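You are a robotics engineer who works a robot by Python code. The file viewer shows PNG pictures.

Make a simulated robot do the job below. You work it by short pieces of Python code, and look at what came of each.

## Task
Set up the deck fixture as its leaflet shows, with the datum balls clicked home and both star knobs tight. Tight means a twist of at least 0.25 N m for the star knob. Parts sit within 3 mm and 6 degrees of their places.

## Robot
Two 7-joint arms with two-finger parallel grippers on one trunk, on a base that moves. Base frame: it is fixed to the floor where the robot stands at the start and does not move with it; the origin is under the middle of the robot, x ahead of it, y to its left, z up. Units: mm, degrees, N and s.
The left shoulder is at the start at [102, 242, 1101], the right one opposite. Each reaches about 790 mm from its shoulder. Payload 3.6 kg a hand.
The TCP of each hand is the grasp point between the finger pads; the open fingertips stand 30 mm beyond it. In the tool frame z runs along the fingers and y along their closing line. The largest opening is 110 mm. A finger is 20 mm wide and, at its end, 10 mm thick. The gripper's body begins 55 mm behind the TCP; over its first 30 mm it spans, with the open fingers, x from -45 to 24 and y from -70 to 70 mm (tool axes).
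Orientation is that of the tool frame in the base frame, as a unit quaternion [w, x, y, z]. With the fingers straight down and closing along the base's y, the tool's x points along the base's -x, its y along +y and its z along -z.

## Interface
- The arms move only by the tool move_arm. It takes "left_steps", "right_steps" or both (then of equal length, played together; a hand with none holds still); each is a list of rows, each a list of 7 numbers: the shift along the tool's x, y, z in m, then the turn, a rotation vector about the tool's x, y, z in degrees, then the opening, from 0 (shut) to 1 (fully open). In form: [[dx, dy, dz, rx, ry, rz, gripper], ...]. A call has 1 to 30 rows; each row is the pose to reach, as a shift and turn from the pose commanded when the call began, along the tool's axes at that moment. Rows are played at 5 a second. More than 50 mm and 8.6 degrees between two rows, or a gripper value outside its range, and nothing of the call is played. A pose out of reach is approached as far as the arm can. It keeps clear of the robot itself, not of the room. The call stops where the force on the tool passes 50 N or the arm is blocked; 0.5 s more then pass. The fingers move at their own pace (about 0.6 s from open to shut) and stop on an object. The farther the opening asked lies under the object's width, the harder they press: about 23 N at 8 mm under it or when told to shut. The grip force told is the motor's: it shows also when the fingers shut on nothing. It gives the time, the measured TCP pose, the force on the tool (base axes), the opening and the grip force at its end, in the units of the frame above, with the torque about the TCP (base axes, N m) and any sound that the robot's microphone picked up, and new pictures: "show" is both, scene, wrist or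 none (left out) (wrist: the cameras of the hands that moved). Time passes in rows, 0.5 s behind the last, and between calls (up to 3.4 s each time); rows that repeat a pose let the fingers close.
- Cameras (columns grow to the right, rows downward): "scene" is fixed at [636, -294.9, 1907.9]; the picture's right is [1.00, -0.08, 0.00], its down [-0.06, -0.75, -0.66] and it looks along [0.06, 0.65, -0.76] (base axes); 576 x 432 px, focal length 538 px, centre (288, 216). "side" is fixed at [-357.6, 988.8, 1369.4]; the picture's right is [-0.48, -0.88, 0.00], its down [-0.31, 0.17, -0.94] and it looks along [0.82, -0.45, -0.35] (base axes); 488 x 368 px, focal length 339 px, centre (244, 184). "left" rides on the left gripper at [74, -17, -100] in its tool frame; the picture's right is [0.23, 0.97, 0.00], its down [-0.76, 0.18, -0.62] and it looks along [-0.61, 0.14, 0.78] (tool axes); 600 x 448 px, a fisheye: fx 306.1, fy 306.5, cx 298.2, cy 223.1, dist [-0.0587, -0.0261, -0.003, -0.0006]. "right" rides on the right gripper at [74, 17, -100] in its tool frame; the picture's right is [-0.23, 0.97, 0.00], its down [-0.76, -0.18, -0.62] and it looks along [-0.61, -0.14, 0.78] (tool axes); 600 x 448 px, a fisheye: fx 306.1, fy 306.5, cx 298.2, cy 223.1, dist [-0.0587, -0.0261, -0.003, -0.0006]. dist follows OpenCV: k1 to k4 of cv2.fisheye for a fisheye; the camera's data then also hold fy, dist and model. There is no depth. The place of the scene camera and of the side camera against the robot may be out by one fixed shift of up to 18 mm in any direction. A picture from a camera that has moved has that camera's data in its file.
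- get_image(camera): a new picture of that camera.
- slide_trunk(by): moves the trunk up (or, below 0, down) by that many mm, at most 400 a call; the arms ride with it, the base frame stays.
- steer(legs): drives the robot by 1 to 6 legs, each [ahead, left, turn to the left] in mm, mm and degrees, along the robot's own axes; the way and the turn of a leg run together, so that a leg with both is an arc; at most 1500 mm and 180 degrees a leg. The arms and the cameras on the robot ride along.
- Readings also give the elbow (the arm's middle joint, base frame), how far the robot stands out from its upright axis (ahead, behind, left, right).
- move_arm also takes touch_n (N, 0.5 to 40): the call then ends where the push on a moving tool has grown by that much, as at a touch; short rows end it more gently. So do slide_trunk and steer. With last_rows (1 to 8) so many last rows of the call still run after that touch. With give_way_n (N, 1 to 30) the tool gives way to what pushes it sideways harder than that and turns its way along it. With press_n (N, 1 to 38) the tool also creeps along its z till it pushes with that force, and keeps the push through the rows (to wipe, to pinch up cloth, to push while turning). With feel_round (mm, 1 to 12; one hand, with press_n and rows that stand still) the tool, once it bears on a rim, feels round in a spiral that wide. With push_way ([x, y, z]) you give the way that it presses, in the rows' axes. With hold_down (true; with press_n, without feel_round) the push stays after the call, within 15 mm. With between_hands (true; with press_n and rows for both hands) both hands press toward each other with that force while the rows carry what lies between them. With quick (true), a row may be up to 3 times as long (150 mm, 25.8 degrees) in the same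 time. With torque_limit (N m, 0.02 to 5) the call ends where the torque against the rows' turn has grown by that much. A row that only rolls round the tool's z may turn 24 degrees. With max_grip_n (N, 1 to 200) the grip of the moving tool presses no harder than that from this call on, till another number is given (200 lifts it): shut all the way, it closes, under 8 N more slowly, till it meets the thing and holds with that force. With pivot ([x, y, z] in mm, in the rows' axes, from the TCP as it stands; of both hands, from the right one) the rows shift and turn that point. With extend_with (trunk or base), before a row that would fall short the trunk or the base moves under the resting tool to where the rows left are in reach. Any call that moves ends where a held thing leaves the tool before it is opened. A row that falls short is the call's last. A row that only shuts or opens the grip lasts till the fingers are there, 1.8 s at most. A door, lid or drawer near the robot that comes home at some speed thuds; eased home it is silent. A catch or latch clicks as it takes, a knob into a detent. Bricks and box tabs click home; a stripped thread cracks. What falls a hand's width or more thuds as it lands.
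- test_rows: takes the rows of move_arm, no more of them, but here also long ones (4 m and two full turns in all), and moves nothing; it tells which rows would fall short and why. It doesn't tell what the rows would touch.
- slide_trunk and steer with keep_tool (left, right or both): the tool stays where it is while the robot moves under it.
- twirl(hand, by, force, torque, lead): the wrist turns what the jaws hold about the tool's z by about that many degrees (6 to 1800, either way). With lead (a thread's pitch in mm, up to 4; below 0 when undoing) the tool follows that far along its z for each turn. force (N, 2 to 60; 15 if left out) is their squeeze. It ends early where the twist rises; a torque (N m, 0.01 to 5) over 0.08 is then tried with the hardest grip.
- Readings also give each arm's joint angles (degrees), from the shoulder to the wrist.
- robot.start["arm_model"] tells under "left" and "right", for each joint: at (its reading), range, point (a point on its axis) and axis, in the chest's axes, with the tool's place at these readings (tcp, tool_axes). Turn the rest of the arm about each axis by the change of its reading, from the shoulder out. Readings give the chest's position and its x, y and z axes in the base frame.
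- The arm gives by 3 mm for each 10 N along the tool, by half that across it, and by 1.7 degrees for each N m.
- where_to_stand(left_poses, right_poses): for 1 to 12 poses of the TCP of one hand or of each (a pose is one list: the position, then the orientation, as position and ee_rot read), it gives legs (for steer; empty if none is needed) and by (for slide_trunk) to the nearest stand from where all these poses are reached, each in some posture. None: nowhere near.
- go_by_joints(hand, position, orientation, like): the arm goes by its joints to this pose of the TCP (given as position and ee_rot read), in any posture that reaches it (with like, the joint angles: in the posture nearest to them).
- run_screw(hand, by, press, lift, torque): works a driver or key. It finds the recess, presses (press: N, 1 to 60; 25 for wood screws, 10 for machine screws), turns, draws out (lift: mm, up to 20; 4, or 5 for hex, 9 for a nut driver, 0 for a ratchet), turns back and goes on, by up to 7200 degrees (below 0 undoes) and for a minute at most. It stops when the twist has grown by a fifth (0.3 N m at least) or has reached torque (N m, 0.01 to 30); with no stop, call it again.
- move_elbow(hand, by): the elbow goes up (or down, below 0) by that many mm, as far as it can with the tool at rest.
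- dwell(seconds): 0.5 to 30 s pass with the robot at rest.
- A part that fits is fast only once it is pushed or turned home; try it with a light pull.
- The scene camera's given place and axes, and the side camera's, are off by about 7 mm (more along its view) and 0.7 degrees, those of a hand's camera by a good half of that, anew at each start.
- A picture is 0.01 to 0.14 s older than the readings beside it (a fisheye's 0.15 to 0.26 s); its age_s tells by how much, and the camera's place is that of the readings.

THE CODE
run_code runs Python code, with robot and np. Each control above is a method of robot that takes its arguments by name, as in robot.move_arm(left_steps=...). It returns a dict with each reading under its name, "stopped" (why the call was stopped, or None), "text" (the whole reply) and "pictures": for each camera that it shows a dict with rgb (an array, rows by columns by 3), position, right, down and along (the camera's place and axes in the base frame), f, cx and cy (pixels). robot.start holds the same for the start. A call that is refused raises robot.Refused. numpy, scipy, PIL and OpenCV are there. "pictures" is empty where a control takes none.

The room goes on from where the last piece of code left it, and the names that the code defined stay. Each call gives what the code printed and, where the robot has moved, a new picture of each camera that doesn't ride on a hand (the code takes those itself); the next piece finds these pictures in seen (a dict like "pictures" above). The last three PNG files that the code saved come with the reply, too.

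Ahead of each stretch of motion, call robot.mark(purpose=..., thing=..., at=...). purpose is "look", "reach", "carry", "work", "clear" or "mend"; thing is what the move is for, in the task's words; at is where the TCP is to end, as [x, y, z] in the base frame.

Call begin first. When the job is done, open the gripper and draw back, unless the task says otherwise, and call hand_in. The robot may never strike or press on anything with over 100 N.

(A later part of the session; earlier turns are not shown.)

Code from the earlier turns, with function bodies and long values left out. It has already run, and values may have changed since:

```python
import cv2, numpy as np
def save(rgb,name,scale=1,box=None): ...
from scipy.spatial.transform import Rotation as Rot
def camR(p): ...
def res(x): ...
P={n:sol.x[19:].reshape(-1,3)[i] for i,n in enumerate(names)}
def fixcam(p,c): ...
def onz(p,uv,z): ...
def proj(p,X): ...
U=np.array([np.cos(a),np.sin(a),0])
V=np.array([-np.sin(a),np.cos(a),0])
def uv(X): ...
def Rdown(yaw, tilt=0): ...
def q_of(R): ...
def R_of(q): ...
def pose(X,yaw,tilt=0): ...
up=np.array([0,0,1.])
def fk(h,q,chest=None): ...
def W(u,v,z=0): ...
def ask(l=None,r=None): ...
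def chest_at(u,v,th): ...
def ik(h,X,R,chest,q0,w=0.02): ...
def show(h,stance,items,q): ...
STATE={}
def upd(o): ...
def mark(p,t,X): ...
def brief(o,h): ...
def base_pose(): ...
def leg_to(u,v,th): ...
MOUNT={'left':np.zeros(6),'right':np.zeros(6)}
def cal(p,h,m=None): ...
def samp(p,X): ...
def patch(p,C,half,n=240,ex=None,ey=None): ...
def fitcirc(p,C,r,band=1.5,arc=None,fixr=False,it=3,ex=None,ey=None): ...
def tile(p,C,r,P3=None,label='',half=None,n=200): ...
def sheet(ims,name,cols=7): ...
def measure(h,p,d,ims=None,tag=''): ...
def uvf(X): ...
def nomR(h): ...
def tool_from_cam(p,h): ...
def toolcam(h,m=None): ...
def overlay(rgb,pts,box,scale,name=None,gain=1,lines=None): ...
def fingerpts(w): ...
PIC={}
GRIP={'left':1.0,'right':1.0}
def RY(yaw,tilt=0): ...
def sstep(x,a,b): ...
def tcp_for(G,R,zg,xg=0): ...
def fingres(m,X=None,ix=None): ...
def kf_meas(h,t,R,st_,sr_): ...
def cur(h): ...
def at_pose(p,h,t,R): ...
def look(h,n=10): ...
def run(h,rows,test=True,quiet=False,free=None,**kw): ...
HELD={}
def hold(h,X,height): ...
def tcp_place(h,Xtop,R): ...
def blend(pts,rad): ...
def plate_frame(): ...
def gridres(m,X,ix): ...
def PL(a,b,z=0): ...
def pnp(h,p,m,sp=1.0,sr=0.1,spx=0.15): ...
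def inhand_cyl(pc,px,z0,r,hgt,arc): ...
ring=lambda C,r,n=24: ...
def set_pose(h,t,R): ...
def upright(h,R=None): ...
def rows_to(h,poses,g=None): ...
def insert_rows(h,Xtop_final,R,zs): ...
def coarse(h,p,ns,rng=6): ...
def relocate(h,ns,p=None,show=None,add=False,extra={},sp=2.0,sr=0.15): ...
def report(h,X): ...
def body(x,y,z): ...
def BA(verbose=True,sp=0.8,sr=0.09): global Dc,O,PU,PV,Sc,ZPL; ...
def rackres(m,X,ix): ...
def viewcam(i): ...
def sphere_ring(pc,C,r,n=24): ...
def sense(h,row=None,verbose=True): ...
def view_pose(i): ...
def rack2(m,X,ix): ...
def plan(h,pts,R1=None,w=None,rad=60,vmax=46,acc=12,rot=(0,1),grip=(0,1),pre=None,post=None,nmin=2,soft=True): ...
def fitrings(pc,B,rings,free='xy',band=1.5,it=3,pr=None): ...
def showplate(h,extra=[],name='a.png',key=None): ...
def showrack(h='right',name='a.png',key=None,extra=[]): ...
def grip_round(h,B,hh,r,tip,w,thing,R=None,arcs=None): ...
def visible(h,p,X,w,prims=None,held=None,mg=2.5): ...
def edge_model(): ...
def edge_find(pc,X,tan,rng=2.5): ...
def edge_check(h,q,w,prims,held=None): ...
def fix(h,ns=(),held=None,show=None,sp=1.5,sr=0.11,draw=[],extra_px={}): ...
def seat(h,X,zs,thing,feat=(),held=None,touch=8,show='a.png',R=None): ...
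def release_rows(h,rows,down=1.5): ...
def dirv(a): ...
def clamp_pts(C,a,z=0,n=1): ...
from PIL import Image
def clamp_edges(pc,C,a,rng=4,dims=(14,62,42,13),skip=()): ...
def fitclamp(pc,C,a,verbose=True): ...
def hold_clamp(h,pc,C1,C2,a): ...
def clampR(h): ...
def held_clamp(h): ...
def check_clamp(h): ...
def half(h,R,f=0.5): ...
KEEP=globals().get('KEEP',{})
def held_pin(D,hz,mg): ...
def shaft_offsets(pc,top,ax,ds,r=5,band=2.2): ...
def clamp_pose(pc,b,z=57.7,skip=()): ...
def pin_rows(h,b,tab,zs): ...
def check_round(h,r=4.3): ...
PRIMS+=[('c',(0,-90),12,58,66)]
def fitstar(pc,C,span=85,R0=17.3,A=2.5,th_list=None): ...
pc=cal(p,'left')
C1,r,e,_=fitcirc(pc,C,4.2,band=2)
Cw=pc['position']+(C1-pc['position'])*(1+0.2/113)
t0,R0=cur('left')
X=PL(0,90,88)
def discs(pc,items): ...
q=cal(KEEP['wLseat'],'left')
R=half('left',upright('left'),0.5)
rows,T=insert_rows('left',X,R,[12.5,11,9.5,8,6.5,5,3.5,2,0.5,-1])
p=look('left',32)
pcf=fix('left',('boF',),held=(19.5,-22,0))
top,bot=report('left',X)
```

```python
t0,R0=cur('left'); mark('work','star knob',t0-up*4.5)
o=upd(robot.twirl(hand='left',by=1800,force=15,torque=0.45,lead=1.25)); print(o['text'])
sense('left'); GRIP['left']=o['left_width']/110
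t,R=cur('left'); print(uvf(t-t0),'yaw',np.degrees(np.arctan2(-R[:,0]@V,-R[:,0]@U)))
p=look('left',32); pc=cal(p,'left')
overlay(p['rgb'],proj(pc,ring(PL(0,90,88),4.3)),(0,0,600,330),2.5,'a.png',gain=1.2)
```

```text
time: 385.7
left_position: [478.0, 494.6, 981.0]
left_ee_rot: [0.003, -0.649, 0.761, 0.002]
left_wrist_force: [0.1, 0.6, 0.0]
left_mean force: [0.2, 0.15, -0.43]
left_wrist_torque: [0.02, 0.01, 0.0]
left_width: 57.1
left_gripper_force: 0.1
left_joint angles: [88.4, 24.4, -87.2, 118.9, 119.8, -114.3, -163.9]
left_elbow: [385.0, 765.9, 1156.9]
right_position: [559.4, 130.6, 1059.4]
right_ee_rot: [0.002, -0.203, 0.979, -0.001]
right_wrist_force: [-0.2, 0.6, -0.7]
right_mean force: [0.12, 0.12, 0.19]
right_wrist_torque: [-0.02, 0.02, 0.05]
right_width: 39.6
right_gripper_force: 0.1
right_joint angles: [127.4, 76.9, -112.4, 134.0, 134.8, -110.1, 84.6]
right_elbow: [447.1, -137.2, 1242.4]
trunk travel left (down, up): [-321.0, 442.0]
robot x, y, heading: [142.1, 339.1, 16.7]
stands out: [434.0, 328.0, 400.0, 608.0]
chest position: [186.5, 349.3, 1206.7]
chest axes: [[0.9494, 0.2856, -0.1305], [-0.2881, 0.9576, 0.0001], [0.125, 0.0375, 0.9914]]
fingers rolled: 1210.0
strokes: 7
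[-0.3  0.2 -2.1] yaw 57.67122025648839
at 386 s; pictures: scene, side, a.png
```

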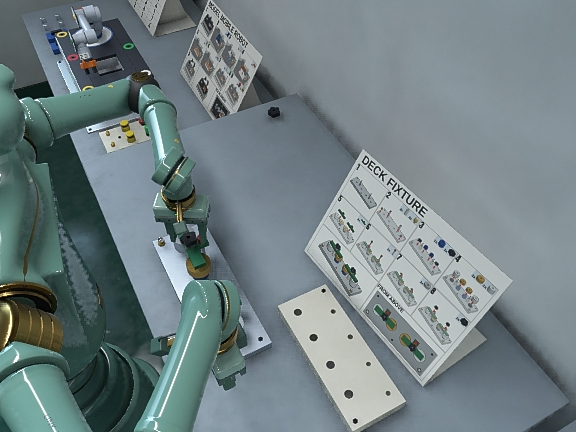

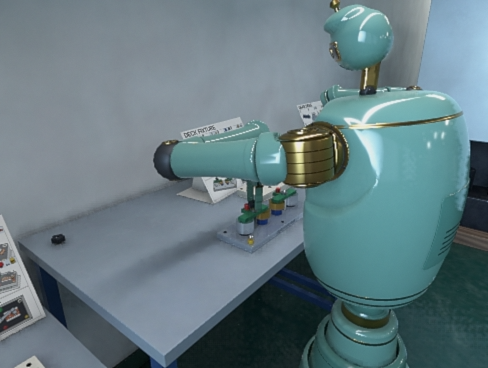

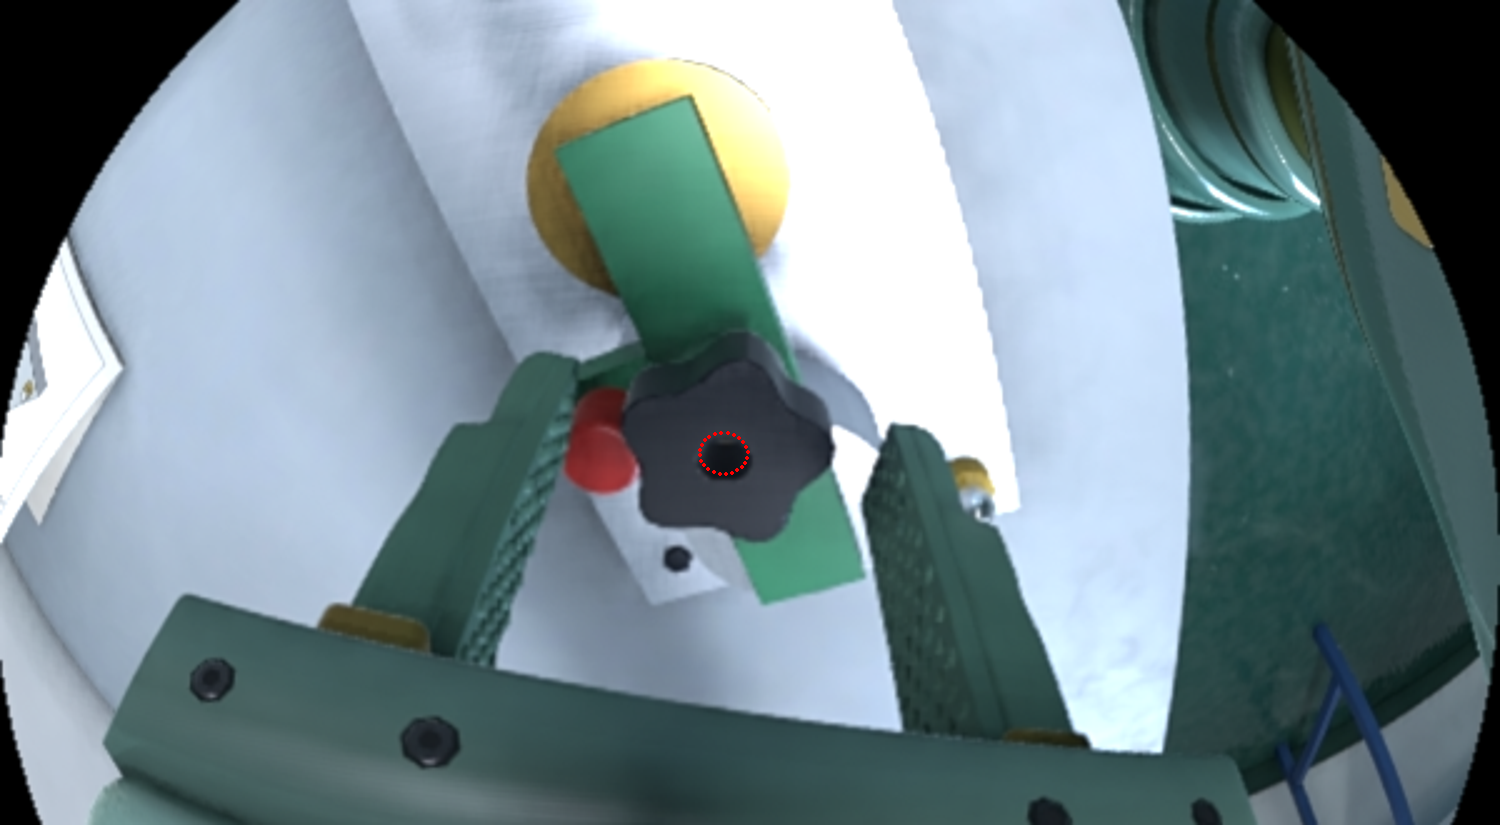

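```python
print({k:v for k,v in o.items() if k not in('text','pictures') and not k.startswith('right')})
def knob_h(pc,b,z0=89):
    C,r,e,_=fitcirc(pc,PL(0,b,z0),4.3,band=2.0); A=PL(0,b,0); c=pc['position']; d=C-c
    s=((A-c)[:2]@d[:2])/(d[:2]@d[:2]); Y=c+s*d
    print('knob top',round(Y[2]-A[2],2),'side offset',np.linalg.norm((Y-A)[:2]).round(2),'r',round(r*s,2),round(e,2)); return Y
HELD['left']=dict(top=np.array([0,0,19.]),ax=np.array([0,0,-1.]),hgt=22)
pcf=fix('left',('boBL',),held=(19.5,-22,0),show='a.png'); KEEP['kL1']=PIC['left_fix']
Y=knob_h(pcf,90); t,R=cur('left'); print('tcp',uvf(t-PL(0,90,0)),R[:,2].round(4)); fitstar(pcf,Y,60)
print('at touch'); Y0=knob_h(cal(KEEP['kLtouch'],'left'),90,93); fitstar(cal(KEEP['kLtouch'],'left'),Y0,50)
```

```text
{'stopped': None, 'time': 385.7, 'left_position': [478.0, 494.6, 981.0], 'left_ee_rot': [0.003, -0.649, 0.761, 0.002], 'left_wrist_force': [0.1, 0.6, 0.0], 'left_mean force': [0.2, 0.15, -0.43], 'left_wrist_torque': [0.02, 0.01, 0.0], 'left_width': 57.1, 'left_gripper_force': 0.1, 'left_joint angles': [88.4, 24.4, -87.2, 118.9, 119.8, -114.3, -163.9], 'left_elbow': [385.0, 765.9, 1156.9], 'trunk travel left (down, up)': [-321.0, 442.0], 'robot x, y, heading': [142.1, 339.1, 16.7], 'stands out': [434.0, 328.0, 400.0, 608.0], 'chest position': [186.5, 349.3, 1206.7], 'chest axes': [[0.9494, 0.2856, -0.1305], [-0.2881, 0.9576, 0.0001], [0.125, 0.0375, 0.9914]], 'fingers rolled': 1210.0, 'strokes': 7}
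fix shift [ 0.18 -0.01 -1.09 -0.01 -0.    0.11] sd [0.26 0.4  0.21] {'F': (30, 0.04), 'B': (32, -0.0), 'L': (5, -0.01)} {'boBL': 0.07}
knob top 89.27 side offset 0.22 r 4.53 0.17
tcp [-1.000e-01  1.000e-01  1.088e+02] [ 0.0022  0.0059 -1.    ]
star [17.26  2.22  0.02] phase 22.6 res 0.16
at touch
knob top 94.37 side offset 0.14 r 4.43 0.19
star [17.29  1.88 -0.36] phase 3.6 res 1.24
at 386 s; pictures: a.png
```

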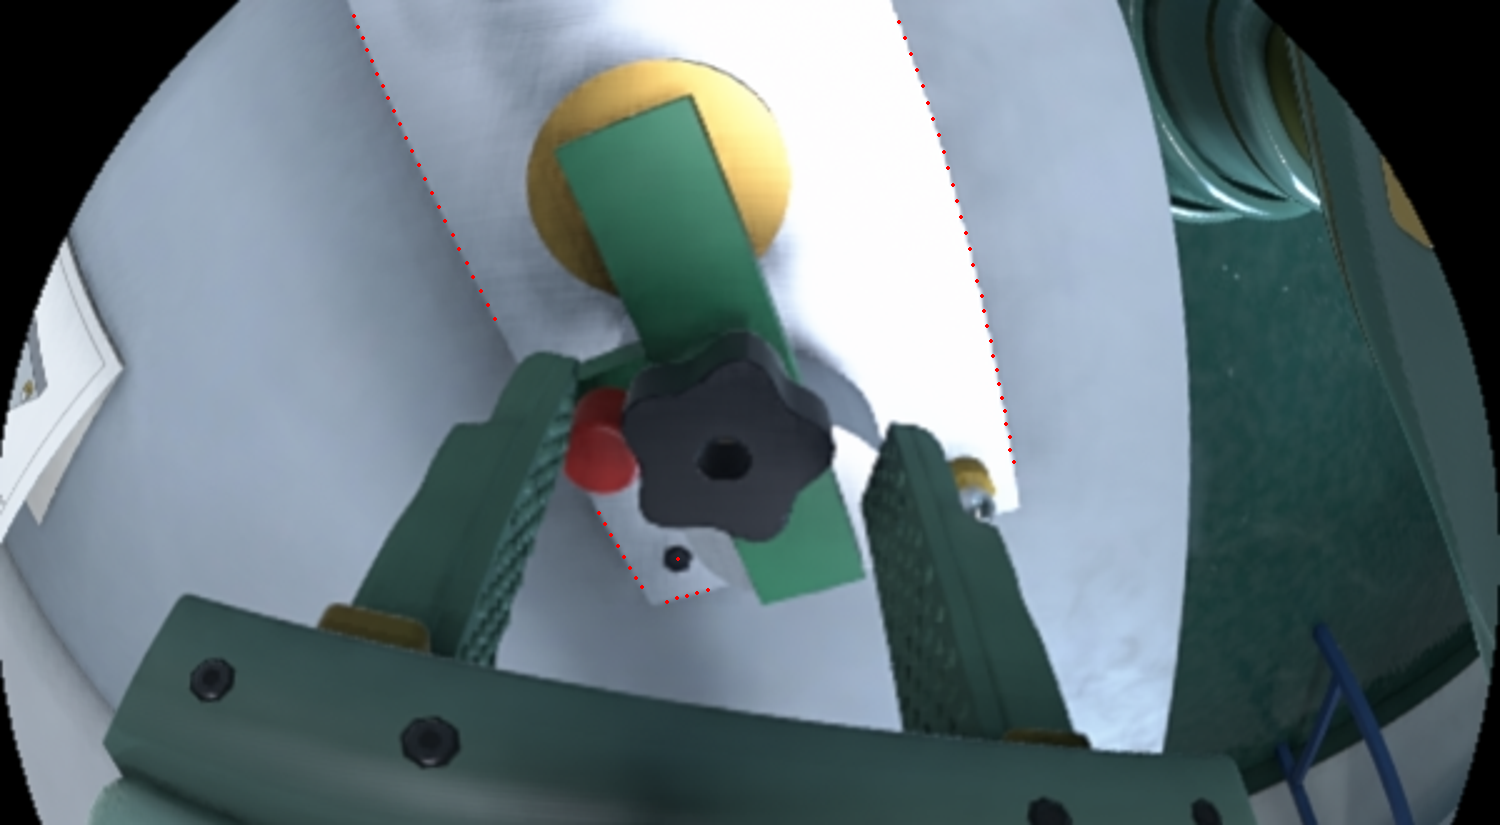

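```python
t0,R0=cur('left'); mark('work','star knob',t0-up*1.3)
o=upd(robot.twirl(hand='left',by=900,force=15,torque=0.45,lead=1.25))
print({k:v for k,v in o.items() if k not in('text','pictures') and not k.startswith(('right','chest','trunk','stands','robot'))}); print(o['text'][-300:])
sense('left'); GRIP['left']=o['left_width']/110
t,R=cur('left'); print(uvf(t-t0),'yaw',np.degrees(np.arctan2(-R[:,0]@V,-R[:,0]@U)))
p=look('left',32); pc=cal(p,'left')
overlay(p['rgb'],proj(pc,ring(PL(0,90,88),4.3)),(0,0,600,330),2.5,'a.png',gain=1.2)
```

```text
{'stopped': 'the twist at the wrist rose to the torque asked for', 'time': 426.8, 'left_position': [482.2, 494.1, 980.3], 'left_ee_rot': [0.0, 0.994, 0.109, 0.005], 'left_wrist_force': [0.1, 0.8, 0.2], 'left_mean force': [0.01, 0.21, 0.19], 'left_wrist_torque': [0.0, 0.01, -0.02], 'left_width': 57.4, 'left_gripper_force': 0.0, 'left_joint angles': [104.0, 22.9, -102.9, 118.5, 117.6, -93.3, -61.3], 'left_elbow': [392.6, 764.6, 1231.1], 'fingers rolled': 283.0, 'strokes': 5}
, y, heading: [142.2, 339.1, 16.7]
stands out: [472.0, 328.0, 399.0, 608.0]
chest position: [186.5, 349.3, 1206.7]
chest axes: [[0.9494, 0.2856, -0.1305], [-0.2881, 0.9576, 0.0001], [0.125, 0.0375, 0.9915]]
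fingers rolled: 283.0
strokes: 5
stopped: the twist at the wrist rose to the torque asked for
[ 2.4 -1.7  0.5] yaw 169.174687786143
at 427 s; pictures: scene, side, a.png
```

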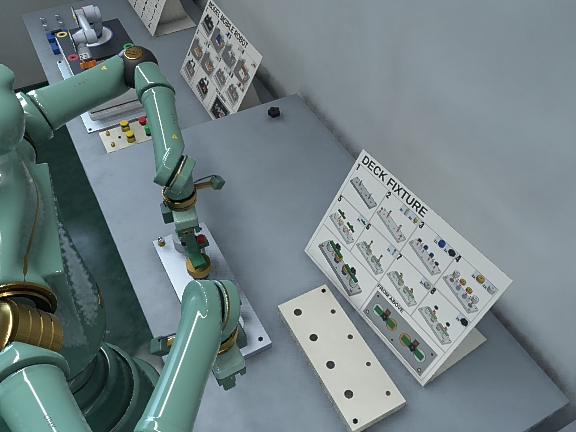

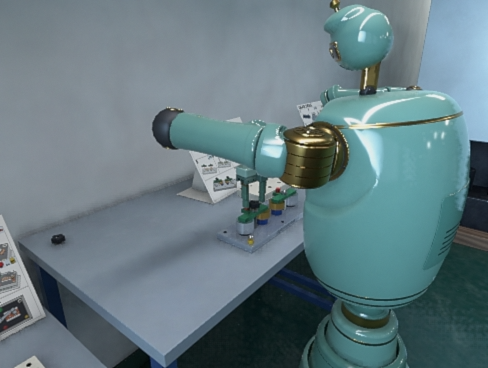

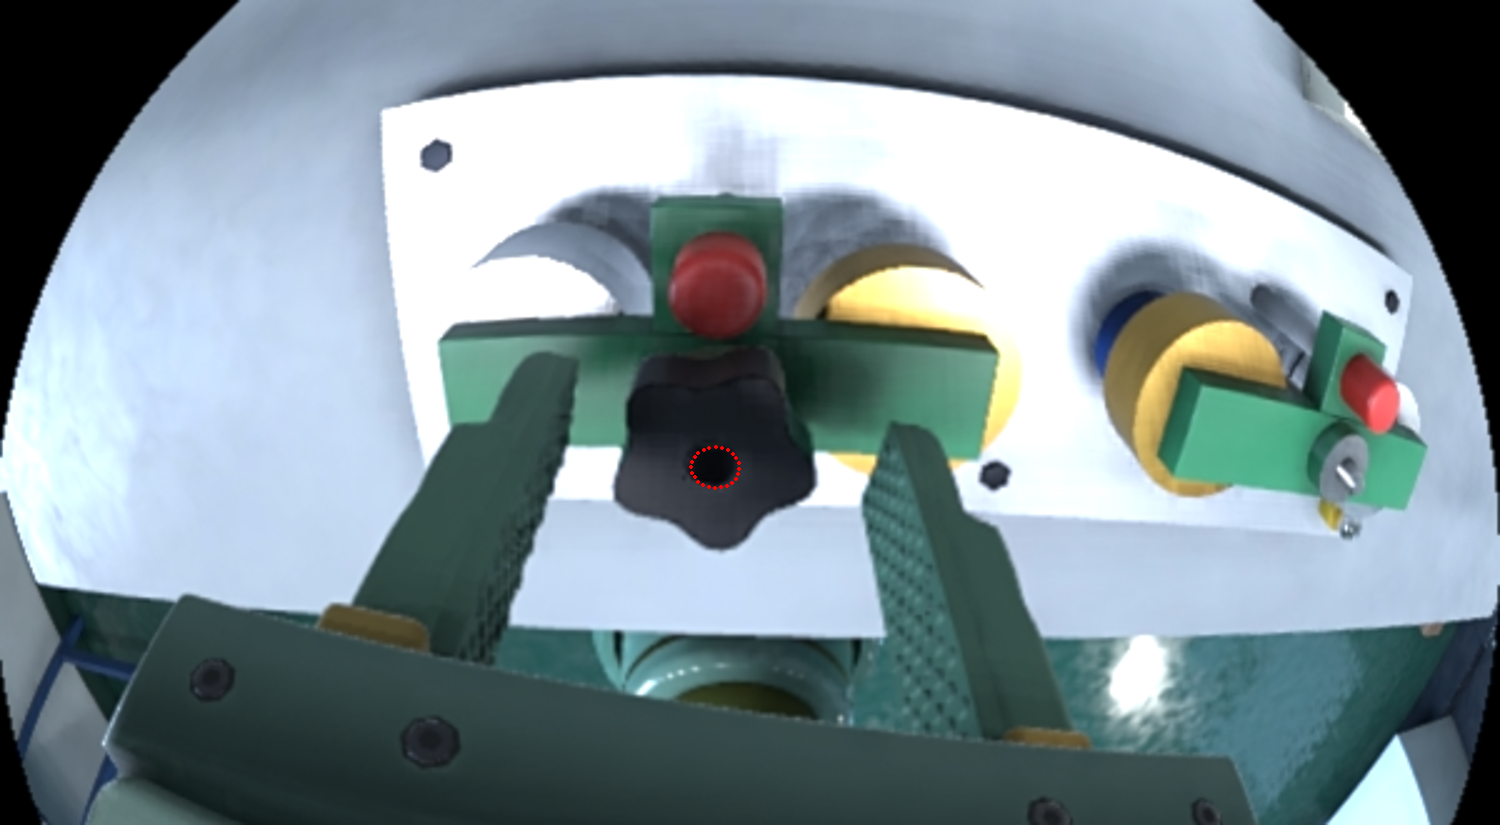

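```python
HELD['left']=dict(top=np.array([0,0,19.]),ax=np.array([0,0,-1.]),hgt=22)
pcf=fix('left',('boBL','boF','boBR'),held=(22,-22,0),show='a.png'); KEEP['kL2']=PIC['left_fix']
Y=knob_h(pcf,90,88); t,R=cur('left'); print('tcp',uvf(t-PL(0,90,0)),R[:,2].round(4)); fitstar(pcf,Y,60)
clamp_pose(pcf,90,skip=('back',)); clamp_pose(pcf,-90)
for b in(90,):
    B,dr,e=fitrings(pcf,PL(28,b,73.6),[(0,8.2,-70,70)],'xy',band=2); print('pin top',uvf(B-PL(28,b,0)),e)
```

```text
fix shift [ 0.2  -0.82  0.54  0.03  0.05  0.01] sd [0.32 0.44 0.35] {'F': (33, -0.06), 'B': (69, -0.06), 'L': (24, -0.0), 'R': (8, -0.01)} {'boBL': 0.38, 'boF': 0.39, 'boBR': 0.26}
knob top 87.91 side offset 0.04 r 4.52 0.24
tcp [  2.1  -2.5 109.8] [ 0.0091  0.0027 -1.    ]
star [1.727e+01 2.210e+00 1.000e-02] phase -28.5 res 0.06
   f1 10 median 13.45 slope deg -0.28 rms 0.08
   f2 9 median 13.19 slope deg 0.14 rms 0.11
   e1 8 median -61.21 slope deg 0.29 rms 0.03
   e2 8 median 62.26 slope deg -1.7 rms 0.25
   t1 8 median -12.3 slope deg 0.69 rms 0.08
   t2 7 median 13.55 slope deg 1.66 rms 0.2
   back 30 median -14.91 slope deg 0.4 rms 0.34
   f1 10 median 12.67 slope deg -4.8 rms 0.96
   f2 10 median 13.11 slope deg 0.37 rms 0.09
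   e1 8 median -62.0 slope deg -0.35 rms 0.06
   e2 8 median 62.17 slope deg 0.19 rms 0.04
   tend 8 median 42.84 slope deg 5.34 rms 0.2
   t1 8 median -13.31 slope deg -3.77 rms 1.51
   t2 8 median 13.25 slope deg -0.54 rms 0.06
pin top [-1.  -0.1 73.6] 0.197
at 427 s; pictures: a.png
```

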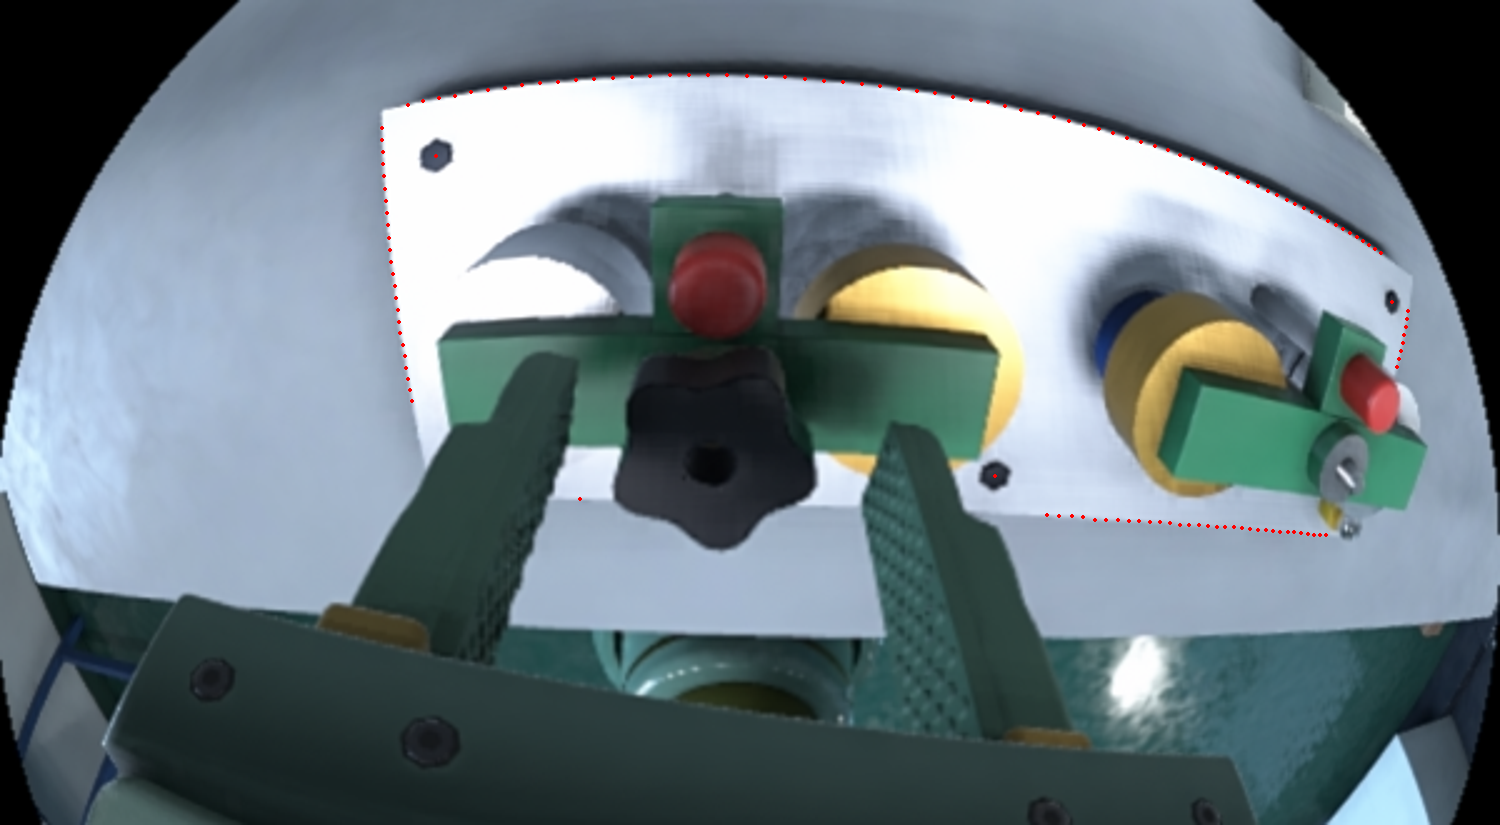

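```python
sc=seen['scene']; print(list(MOUNT.keys()))
def on_scene(px,z):
    d=sc['along']+sc['right']*(px[0]-sc['cx'])/sc['f']+sc['down']*(px[1]-sc['cy'])/sc['f']; return sc['position']+d*(z-sc['position'][2])/d[2]
sc={k:(np.array(v,float) if k in('along','right','down','position') else v) for k,v in sc.items()}
for n,px,z in(('top right',(262.5,57),1117),('bottom right',(227,123),850),('bottom left',(181,70),850),('k2',(274,110),872),('table corner',(297,94),850)):
    print(n,uvf(on_scene(px,z)))
ST=(290,421,-45.5)
q=show('left',ST,[('k2',150,0,0),('k2',42,0,0),('k2',20,0,0),('k2',20,0,-40),('tR',45,0,-15)],[95,45,-100,90,115,-92,60])
print(leg_to(*ST))
S=Image.new('RGB',(1200,400))
for i,(k,h) in enumerate((('k1hover','left'),('pinRhover','right'),('wRhover','left'))):
    S.paste(Image.fromarray(np.clip(patch(cal(KEEP[k],h),P['k2'],40,400)*1.8,0,255).astype('uint8')),(400*i,0))
S.save('a.png')
acc=np.mean([robot.get_image(camera='scene')['pictures']['scene']['rgb'].astype(float) for i in range(16)],0)
save(np.clip(acc*1.6,0,255),'b.png',16,(254,92,294,132))
```

```text
['left', 'right']
top right [ 991.4  599.6 1117. ]
bottom right [912.8 707.2 850. ]
bottom left [ 888.7 1038.5  850. ]
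k2 [1056.2  670.7  872. ]
table corner [1172.1  734.5  850. ]
left (290, 421, -45.5) shoulder [ 509.  543. 1205.]
   k2 150 0 yaw 0 err 0.0 [  98.   82.  -89.   48.  125. -111.   47.] elbow [ 776.  707. 1206.]
   k2 42 0 yaw 0 err 0.0 [ 75.  78. -84.  42. 126. -90.  34.] elbow [ 783.  691. 1172.]
   k2 20 0 yaw 0 err 0.0 [ 66.  76. -75.  39. 124. -88.  32.] elbow [ 785.  684. 1157.]
   k2 20 0 yaw -40 err 0.0 [ 61.  75. -66.  39. 120. -90.  -7.] elbow [ 784.  684. 1151.]
   tR 45 0 yaw -15 err 0.0 [ 103.   12. -102.   87.  125.  -96.  134.] elbow [ 752.  346. 1229.]
[-51.02681979965591, 163.1969430208439, -38.944245363788596]
at 427 s; pictures: a.png, b.png
```

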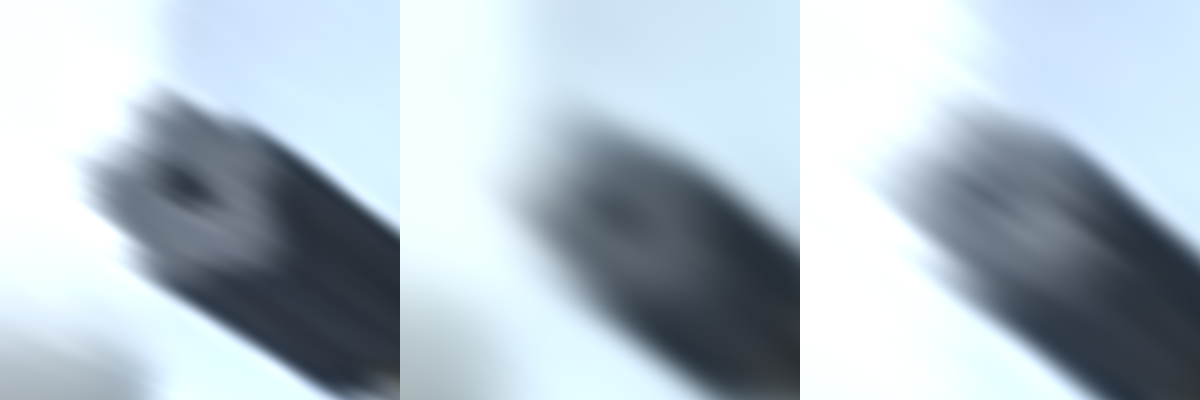

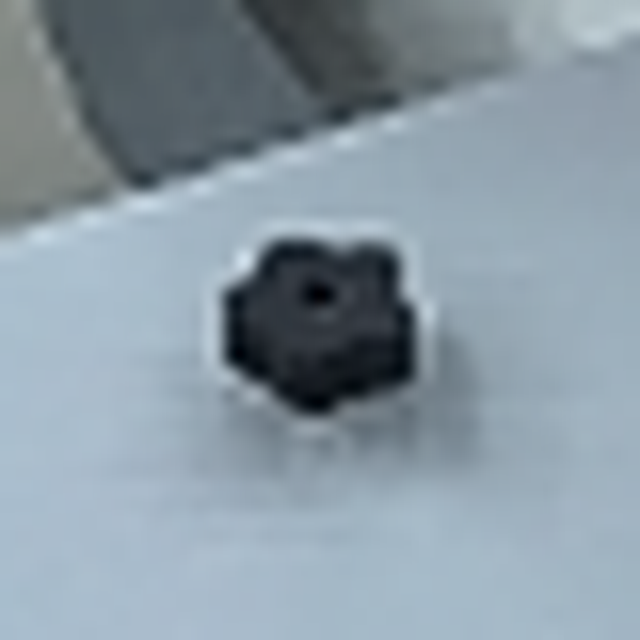

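```python
sd=robot.get_image(camera='side')['pictures']['side']; sd={k:(np.array(v,float) if k in('along','right','down','position') else v) for k,v in sd.items()}
rayp=lambda c,px:c['along']+c['right']*(px[0]-c['cx'])/c['f']+c['down']*(px[1]-c['cy'])/c['f']
save(sd['rgb'],'a.png',6,(0,190,130,345)); save(acc,'b.png',6,(170,0,310,140))
n=np.cross(rayp(sd,(45,316)),rayp(sd,(2,217)))
for px in((262.5,57),(227,123)):
    d=rayp(sc,px); s=(sd['position']-sc['position'])@n/(d@n); print(px,uvf(sc['position']+s*d))
n2=np.cross(rayp(sc,(262.5,57)),rayp(sc,(227,123))); d=rayp(sd,(45,316)); s=(sc['position']-sd['position'])@n2/(d@n2); print('bottom corner',uvf(sd['position']+s*d))
```

```text
(262.5, 57) [1086.5  803.4  973.3]
(227, 123) [949.2 807.7 763.5]
bottom corner [923.7 808.5 724.7]
at 427 s; pictures: a.png, b.png
```

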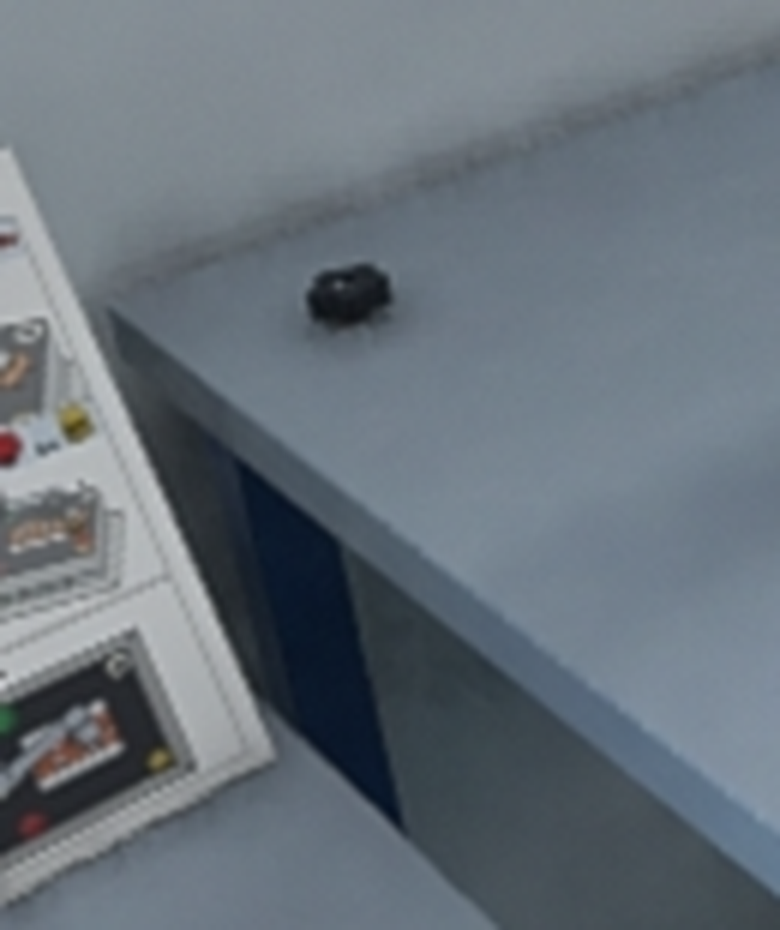

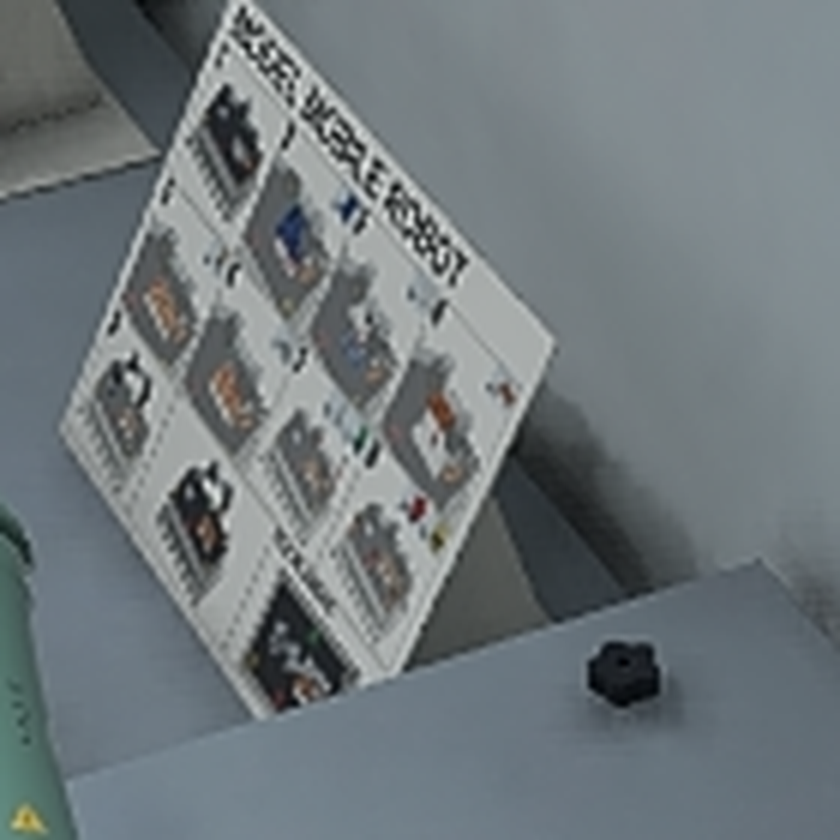

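```python
def spin(rows,deg,i0=0,i1=None,h='left',R1=None):
    """turn about the vertical evenly in time over rows i0..i1 (rows planned without a turn)"""
    n=len(rows); i1=n if i1 is None else i1; k=np.arange(i1-i0)+.5; v=np.minimum(np.minimum(k,i1-i0-k)/2.0,1); f=np.r_[np.zeros(i0),np.cumsum(v)/v.sum(),np.ones(n-i1)]
    R0=cur(h)[1]; rv=np.degrees(Rot.from_matrix(R0.T@R1).as_rotvec()); print('turn',rv.round(1),'max step',(np.diff(np.r_[0,f]).max()*np.linalg.norm(rv)).round(1))
    return [r[:3]+[float(x) for x in rv*a]+[r[6]] for r,a in zip(rows,f)]
PRIMS+=[('c',(0,90),19.6,66,88)]
t0,R0=cur('left'); T=W(663,600,1030); R=RY(-190.8+105,0)
rows=plan('left',[t0+up*55,T],None,w=52,rad=[(30,70)],vmax=30,grip=(.3,.9),soft=False); print(len(rows))
rows=spin(rows,105,1,None,R1=R)
print(robot.test_rows(left_steps=rows)['text'][:200])
```

```text
15
turn [   0.5   -0.4 -105. ] max step 8.8
every row is in reach
at 427 s; pictures: scene, side
```

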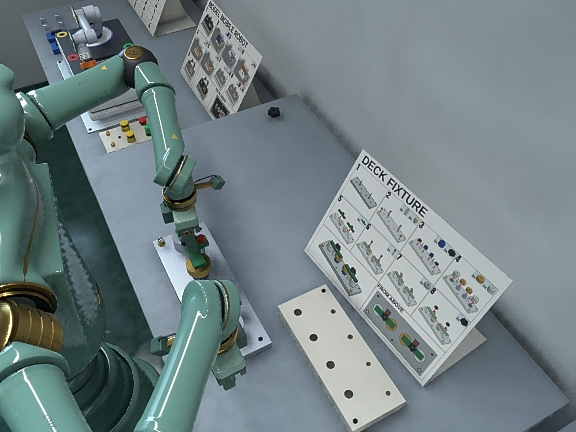

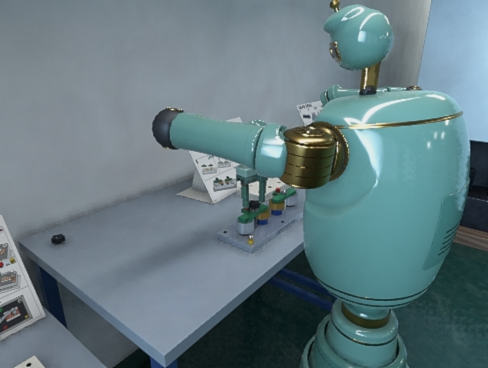

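```python
rows=plan('left',[t0+up*55,T],None,w=52,rad=[(30,70)],vmax=27,grip=(.3,.9),soft=False); print(len(rows))
rows=spin(rows,105,1,None,R1=R)
mark('clear','star knob',T)
o=run('left',rows,free=False)
leg=leg_to(*ST); mark('reach','star knob',W(820,436,1030))
o=upd(robot.steer(legs=[leg])); print(o['stopped'],o['time'],o.get('stands out'))
sense('left'); sense('right')
b,hd,cp=base_pose(); print(uvf(np.r_[b,0]),hd-23.3,uvf(cur('left')[0]),uvf(cur('right')[0]))
t,R=cur('left'); print('yaw',np.degrees(np.arctan2(-R[:,0]@V,-R[:,0]@U)),STATE['left_joint angles'])
p=look('left',24); pc=cal(p,'left'); KEEP['afterbase']=p
overlay(p['rgb'],proj(pc,ring(P['k2'],19.5)),(0,0,600,448),2,'a.png')
```

```text
17
turn [   0.5   -0.4 -105. ] max step 7.5
t 430.6 stop None | pos [370.3, 814.2, 1029.2] uv [662.2 601.3] F [0.3, 0.1, 0.1] T [0.01, -0.01, 0.03] w 52.8 g 0.0 q [126.8, 86.1, -117.3, 125.7, 128.0, -110.0, -4.5]
    left joints allow a turn about the tool's z of : [160.0, -180.0]
None 433.3 [417.0, 314.0, 618.0, 608.0]
[289.3 419.2   0. ] -45.27376229736559 [ 818.4  442.2 1030.1] [ 303.2  -47.4 1059.4]
yaw -124.52581866605402 [126.8, 86.0, -117.3, 125.7, 128.1, -110.1, -4.6]
at 433 s; pictures: scene, side, a.png
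```

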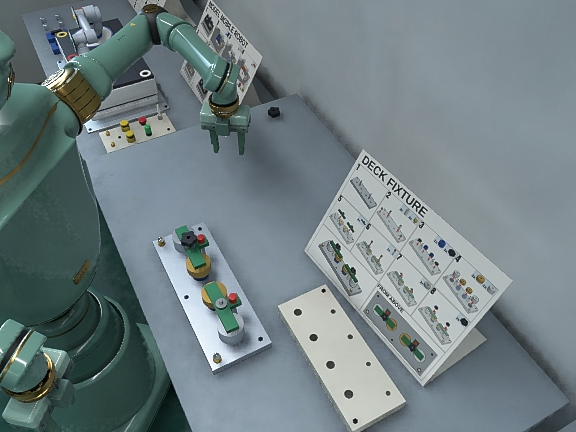

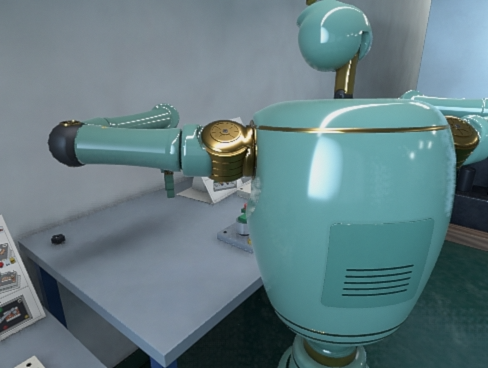

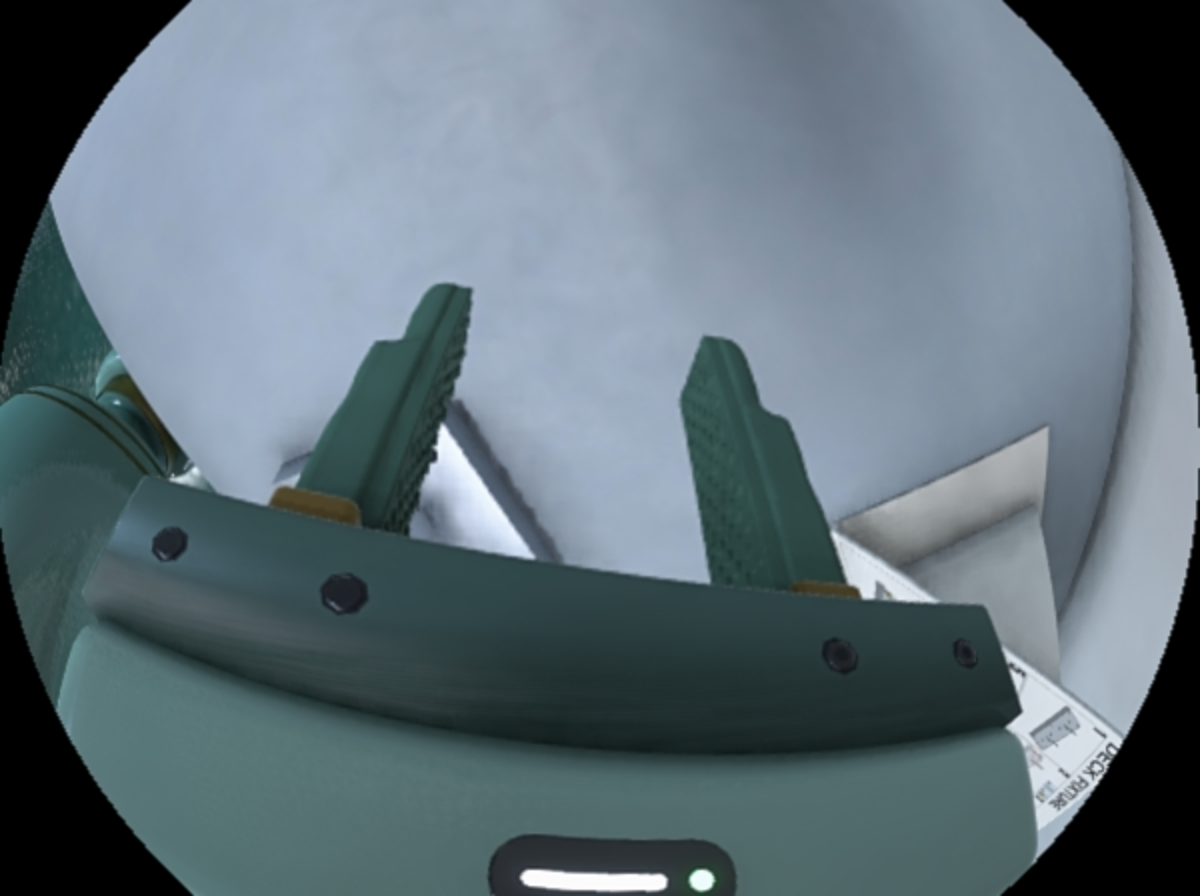

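```python
R=RY(-22,0); T=np.r_[(P['k2']+U*0.7+V*0.7)[:2],913]; print(uvf(T))
rows=plan('left',[T+up*80,T],None,w=54,rad=[(110,55)],vmax=34,grip=(.1,.7)); print(len(rows))
rows=spin(rows,102,0,len(rows)-4,R1=R)
t=robot.test_rows(left_steps=rows)['text']; print(t[:200])
mark('reach','star knob',T)
o=run('left',rows,free=False); p=look('left',48); pc=cal(p,'left'); KEEP['k2hover']=p
C,r,e,_=fitcirc(pc,P['k2'],4.2,band=3.0); print(uvf(C),r,e)
overlay(p['rgb'],proj(pc,ring(C,19.5)+ring(C,4.2)),(0,0,600,330),2.5,'a.png',gain=1.3)
ph=fitstar(pc,C)
```

```text
[1065.4  682.5  913. ]
19
turn [ 2.000e-01  1.000e-01 -1.025e+02] max step 7.9
every row is in reach
t 437.1 stop None | pos [708.3, 1049.5, 912.8] uv [1065.7  683.7] F [-0.7, -0.5, -0.7] T [-0.01, -0.01, -0.02] w 53.8 g 0.1 q [94.1, 75.4, -116.9, 38.5, 138.4, -84.6, 6.7]
    left joints allow a turn about the tool's z of : [180.0, -170.0]
[1065.5  682.8  872.3] 4.349370737265667 0.06365598854575867
star [17.4   2.2   0.07] phase 15.6 res 0.13
at 437 s; pictures: scene, side, a.png
```

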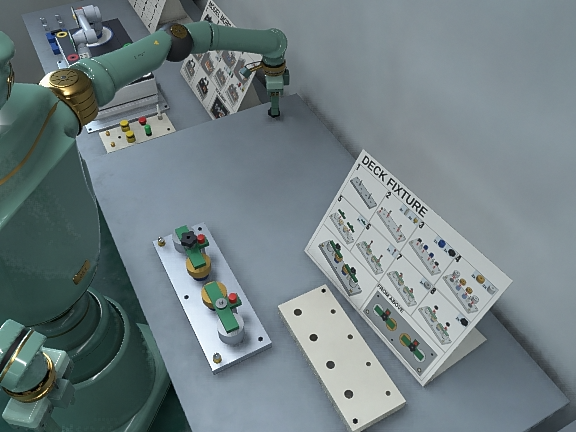

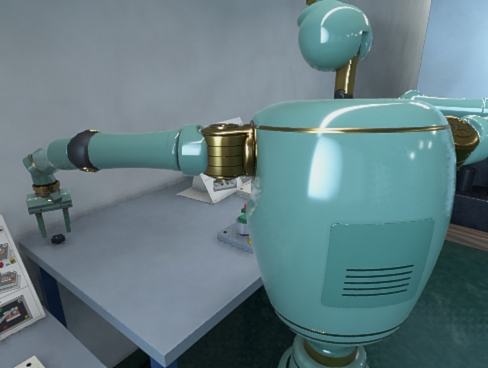

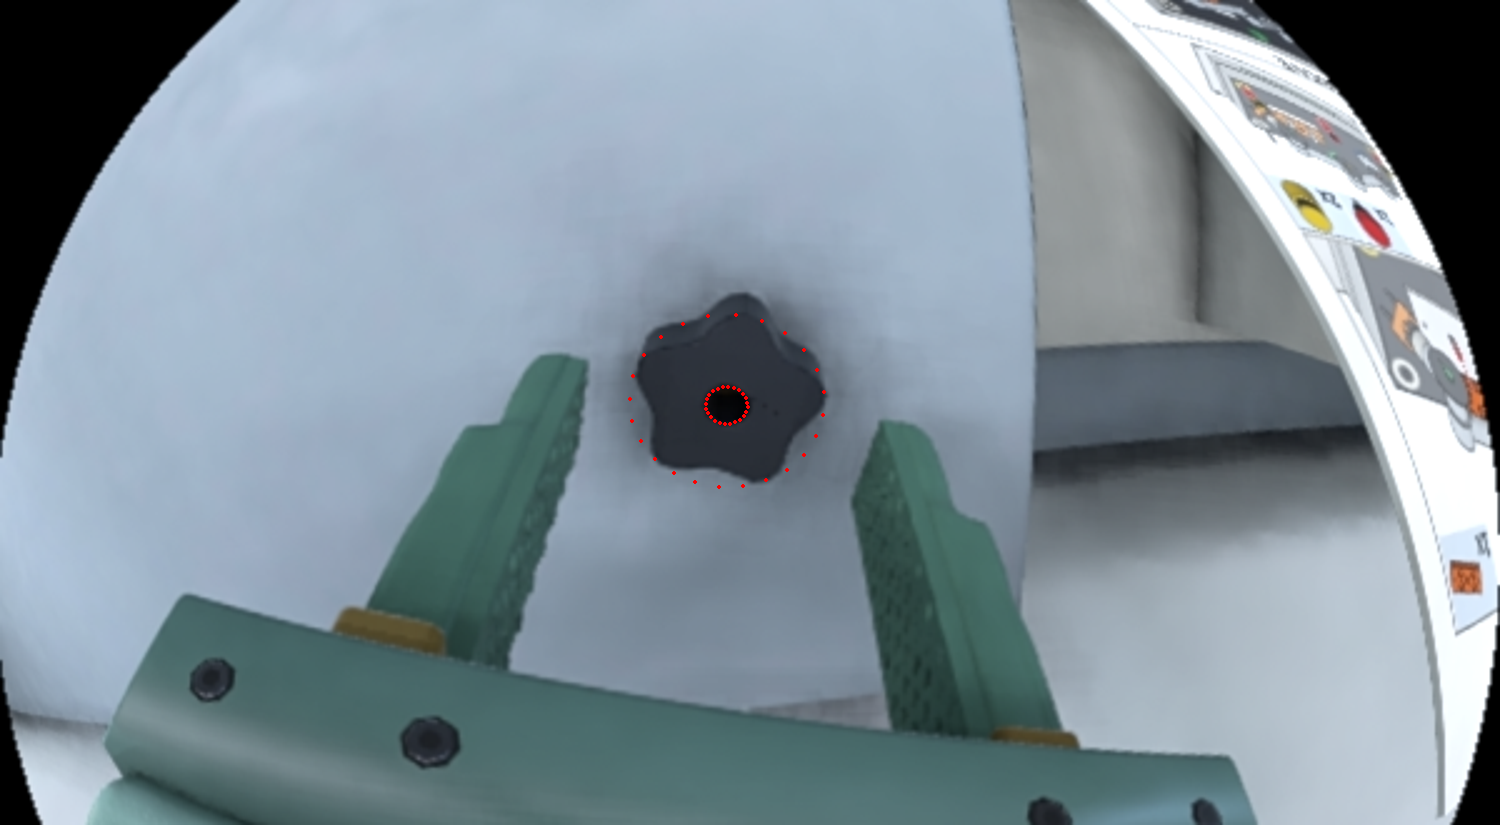

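```python
R=half('left',RY(-22,0),0.5); R=Rot.from_rotvec(up*np.radians(ph-36+22)).as_matrix()@R; T=C+up*(30-10)
rows=plan('left',[T],R,w=46,vmax=14,acc=7,post=[0,0],soft=False); print(len(rows))
mark('reach','star knob',T)
o=run('left',rows); p=look('left',48); pc=cal(p,'left'); KEEP['k2grip']=p
C1,r,e,_=fitcirc(pc,C,4.2,band=2); print(uvf(C1),r,e); fitstar(pc,C1,50)
overlay(p['rgb'],proj(pc,ring(C1,19.5)+ring(C1,4.3)),(210,110,390,250),5,'a.png',gain=2)
t,R=cur('left'); print(uvf(t),R[:,2].round(4),(R.T@(C1-t)).round(2))
```

```text
6
t 439.0 stop None | pos [709.7, 1049.6, 892.1] uv [1067.   683.3] F [-0.9, 1.0, 0.3] T [0.01, 0.01, 0.0] w 36.9 g 23.2 q [89.0, 73.6, -116.4, 35.7, 141.3, -81.3, 5.4]
    left_mean force : [-0.25, 0.06, 0.39]
    right_mean force : [-0.26, 0.11, -0.21]
    left joints allow a turn about the tool's z of : [180.0, -170.0]
   vs cmd: read [ 1.2  1.1 -0.2] [-0.18 -0.12  0.19] cam [ 1.8 -0.6  0.4] [-0.17 -0.12  0.07]
[1066.3  682.4  872.3] 4.311395985128123 0.07704521655669302
star [17.1   2.32  0.04] phase 16.1 res 0.14
[1066.5  682.6  892.3] [-1.0e-04 -3.6e-03 -1.0e+00] [ 0.08 -0.14 20.06]
at 439 s; pictures: scene, side, a.png
```

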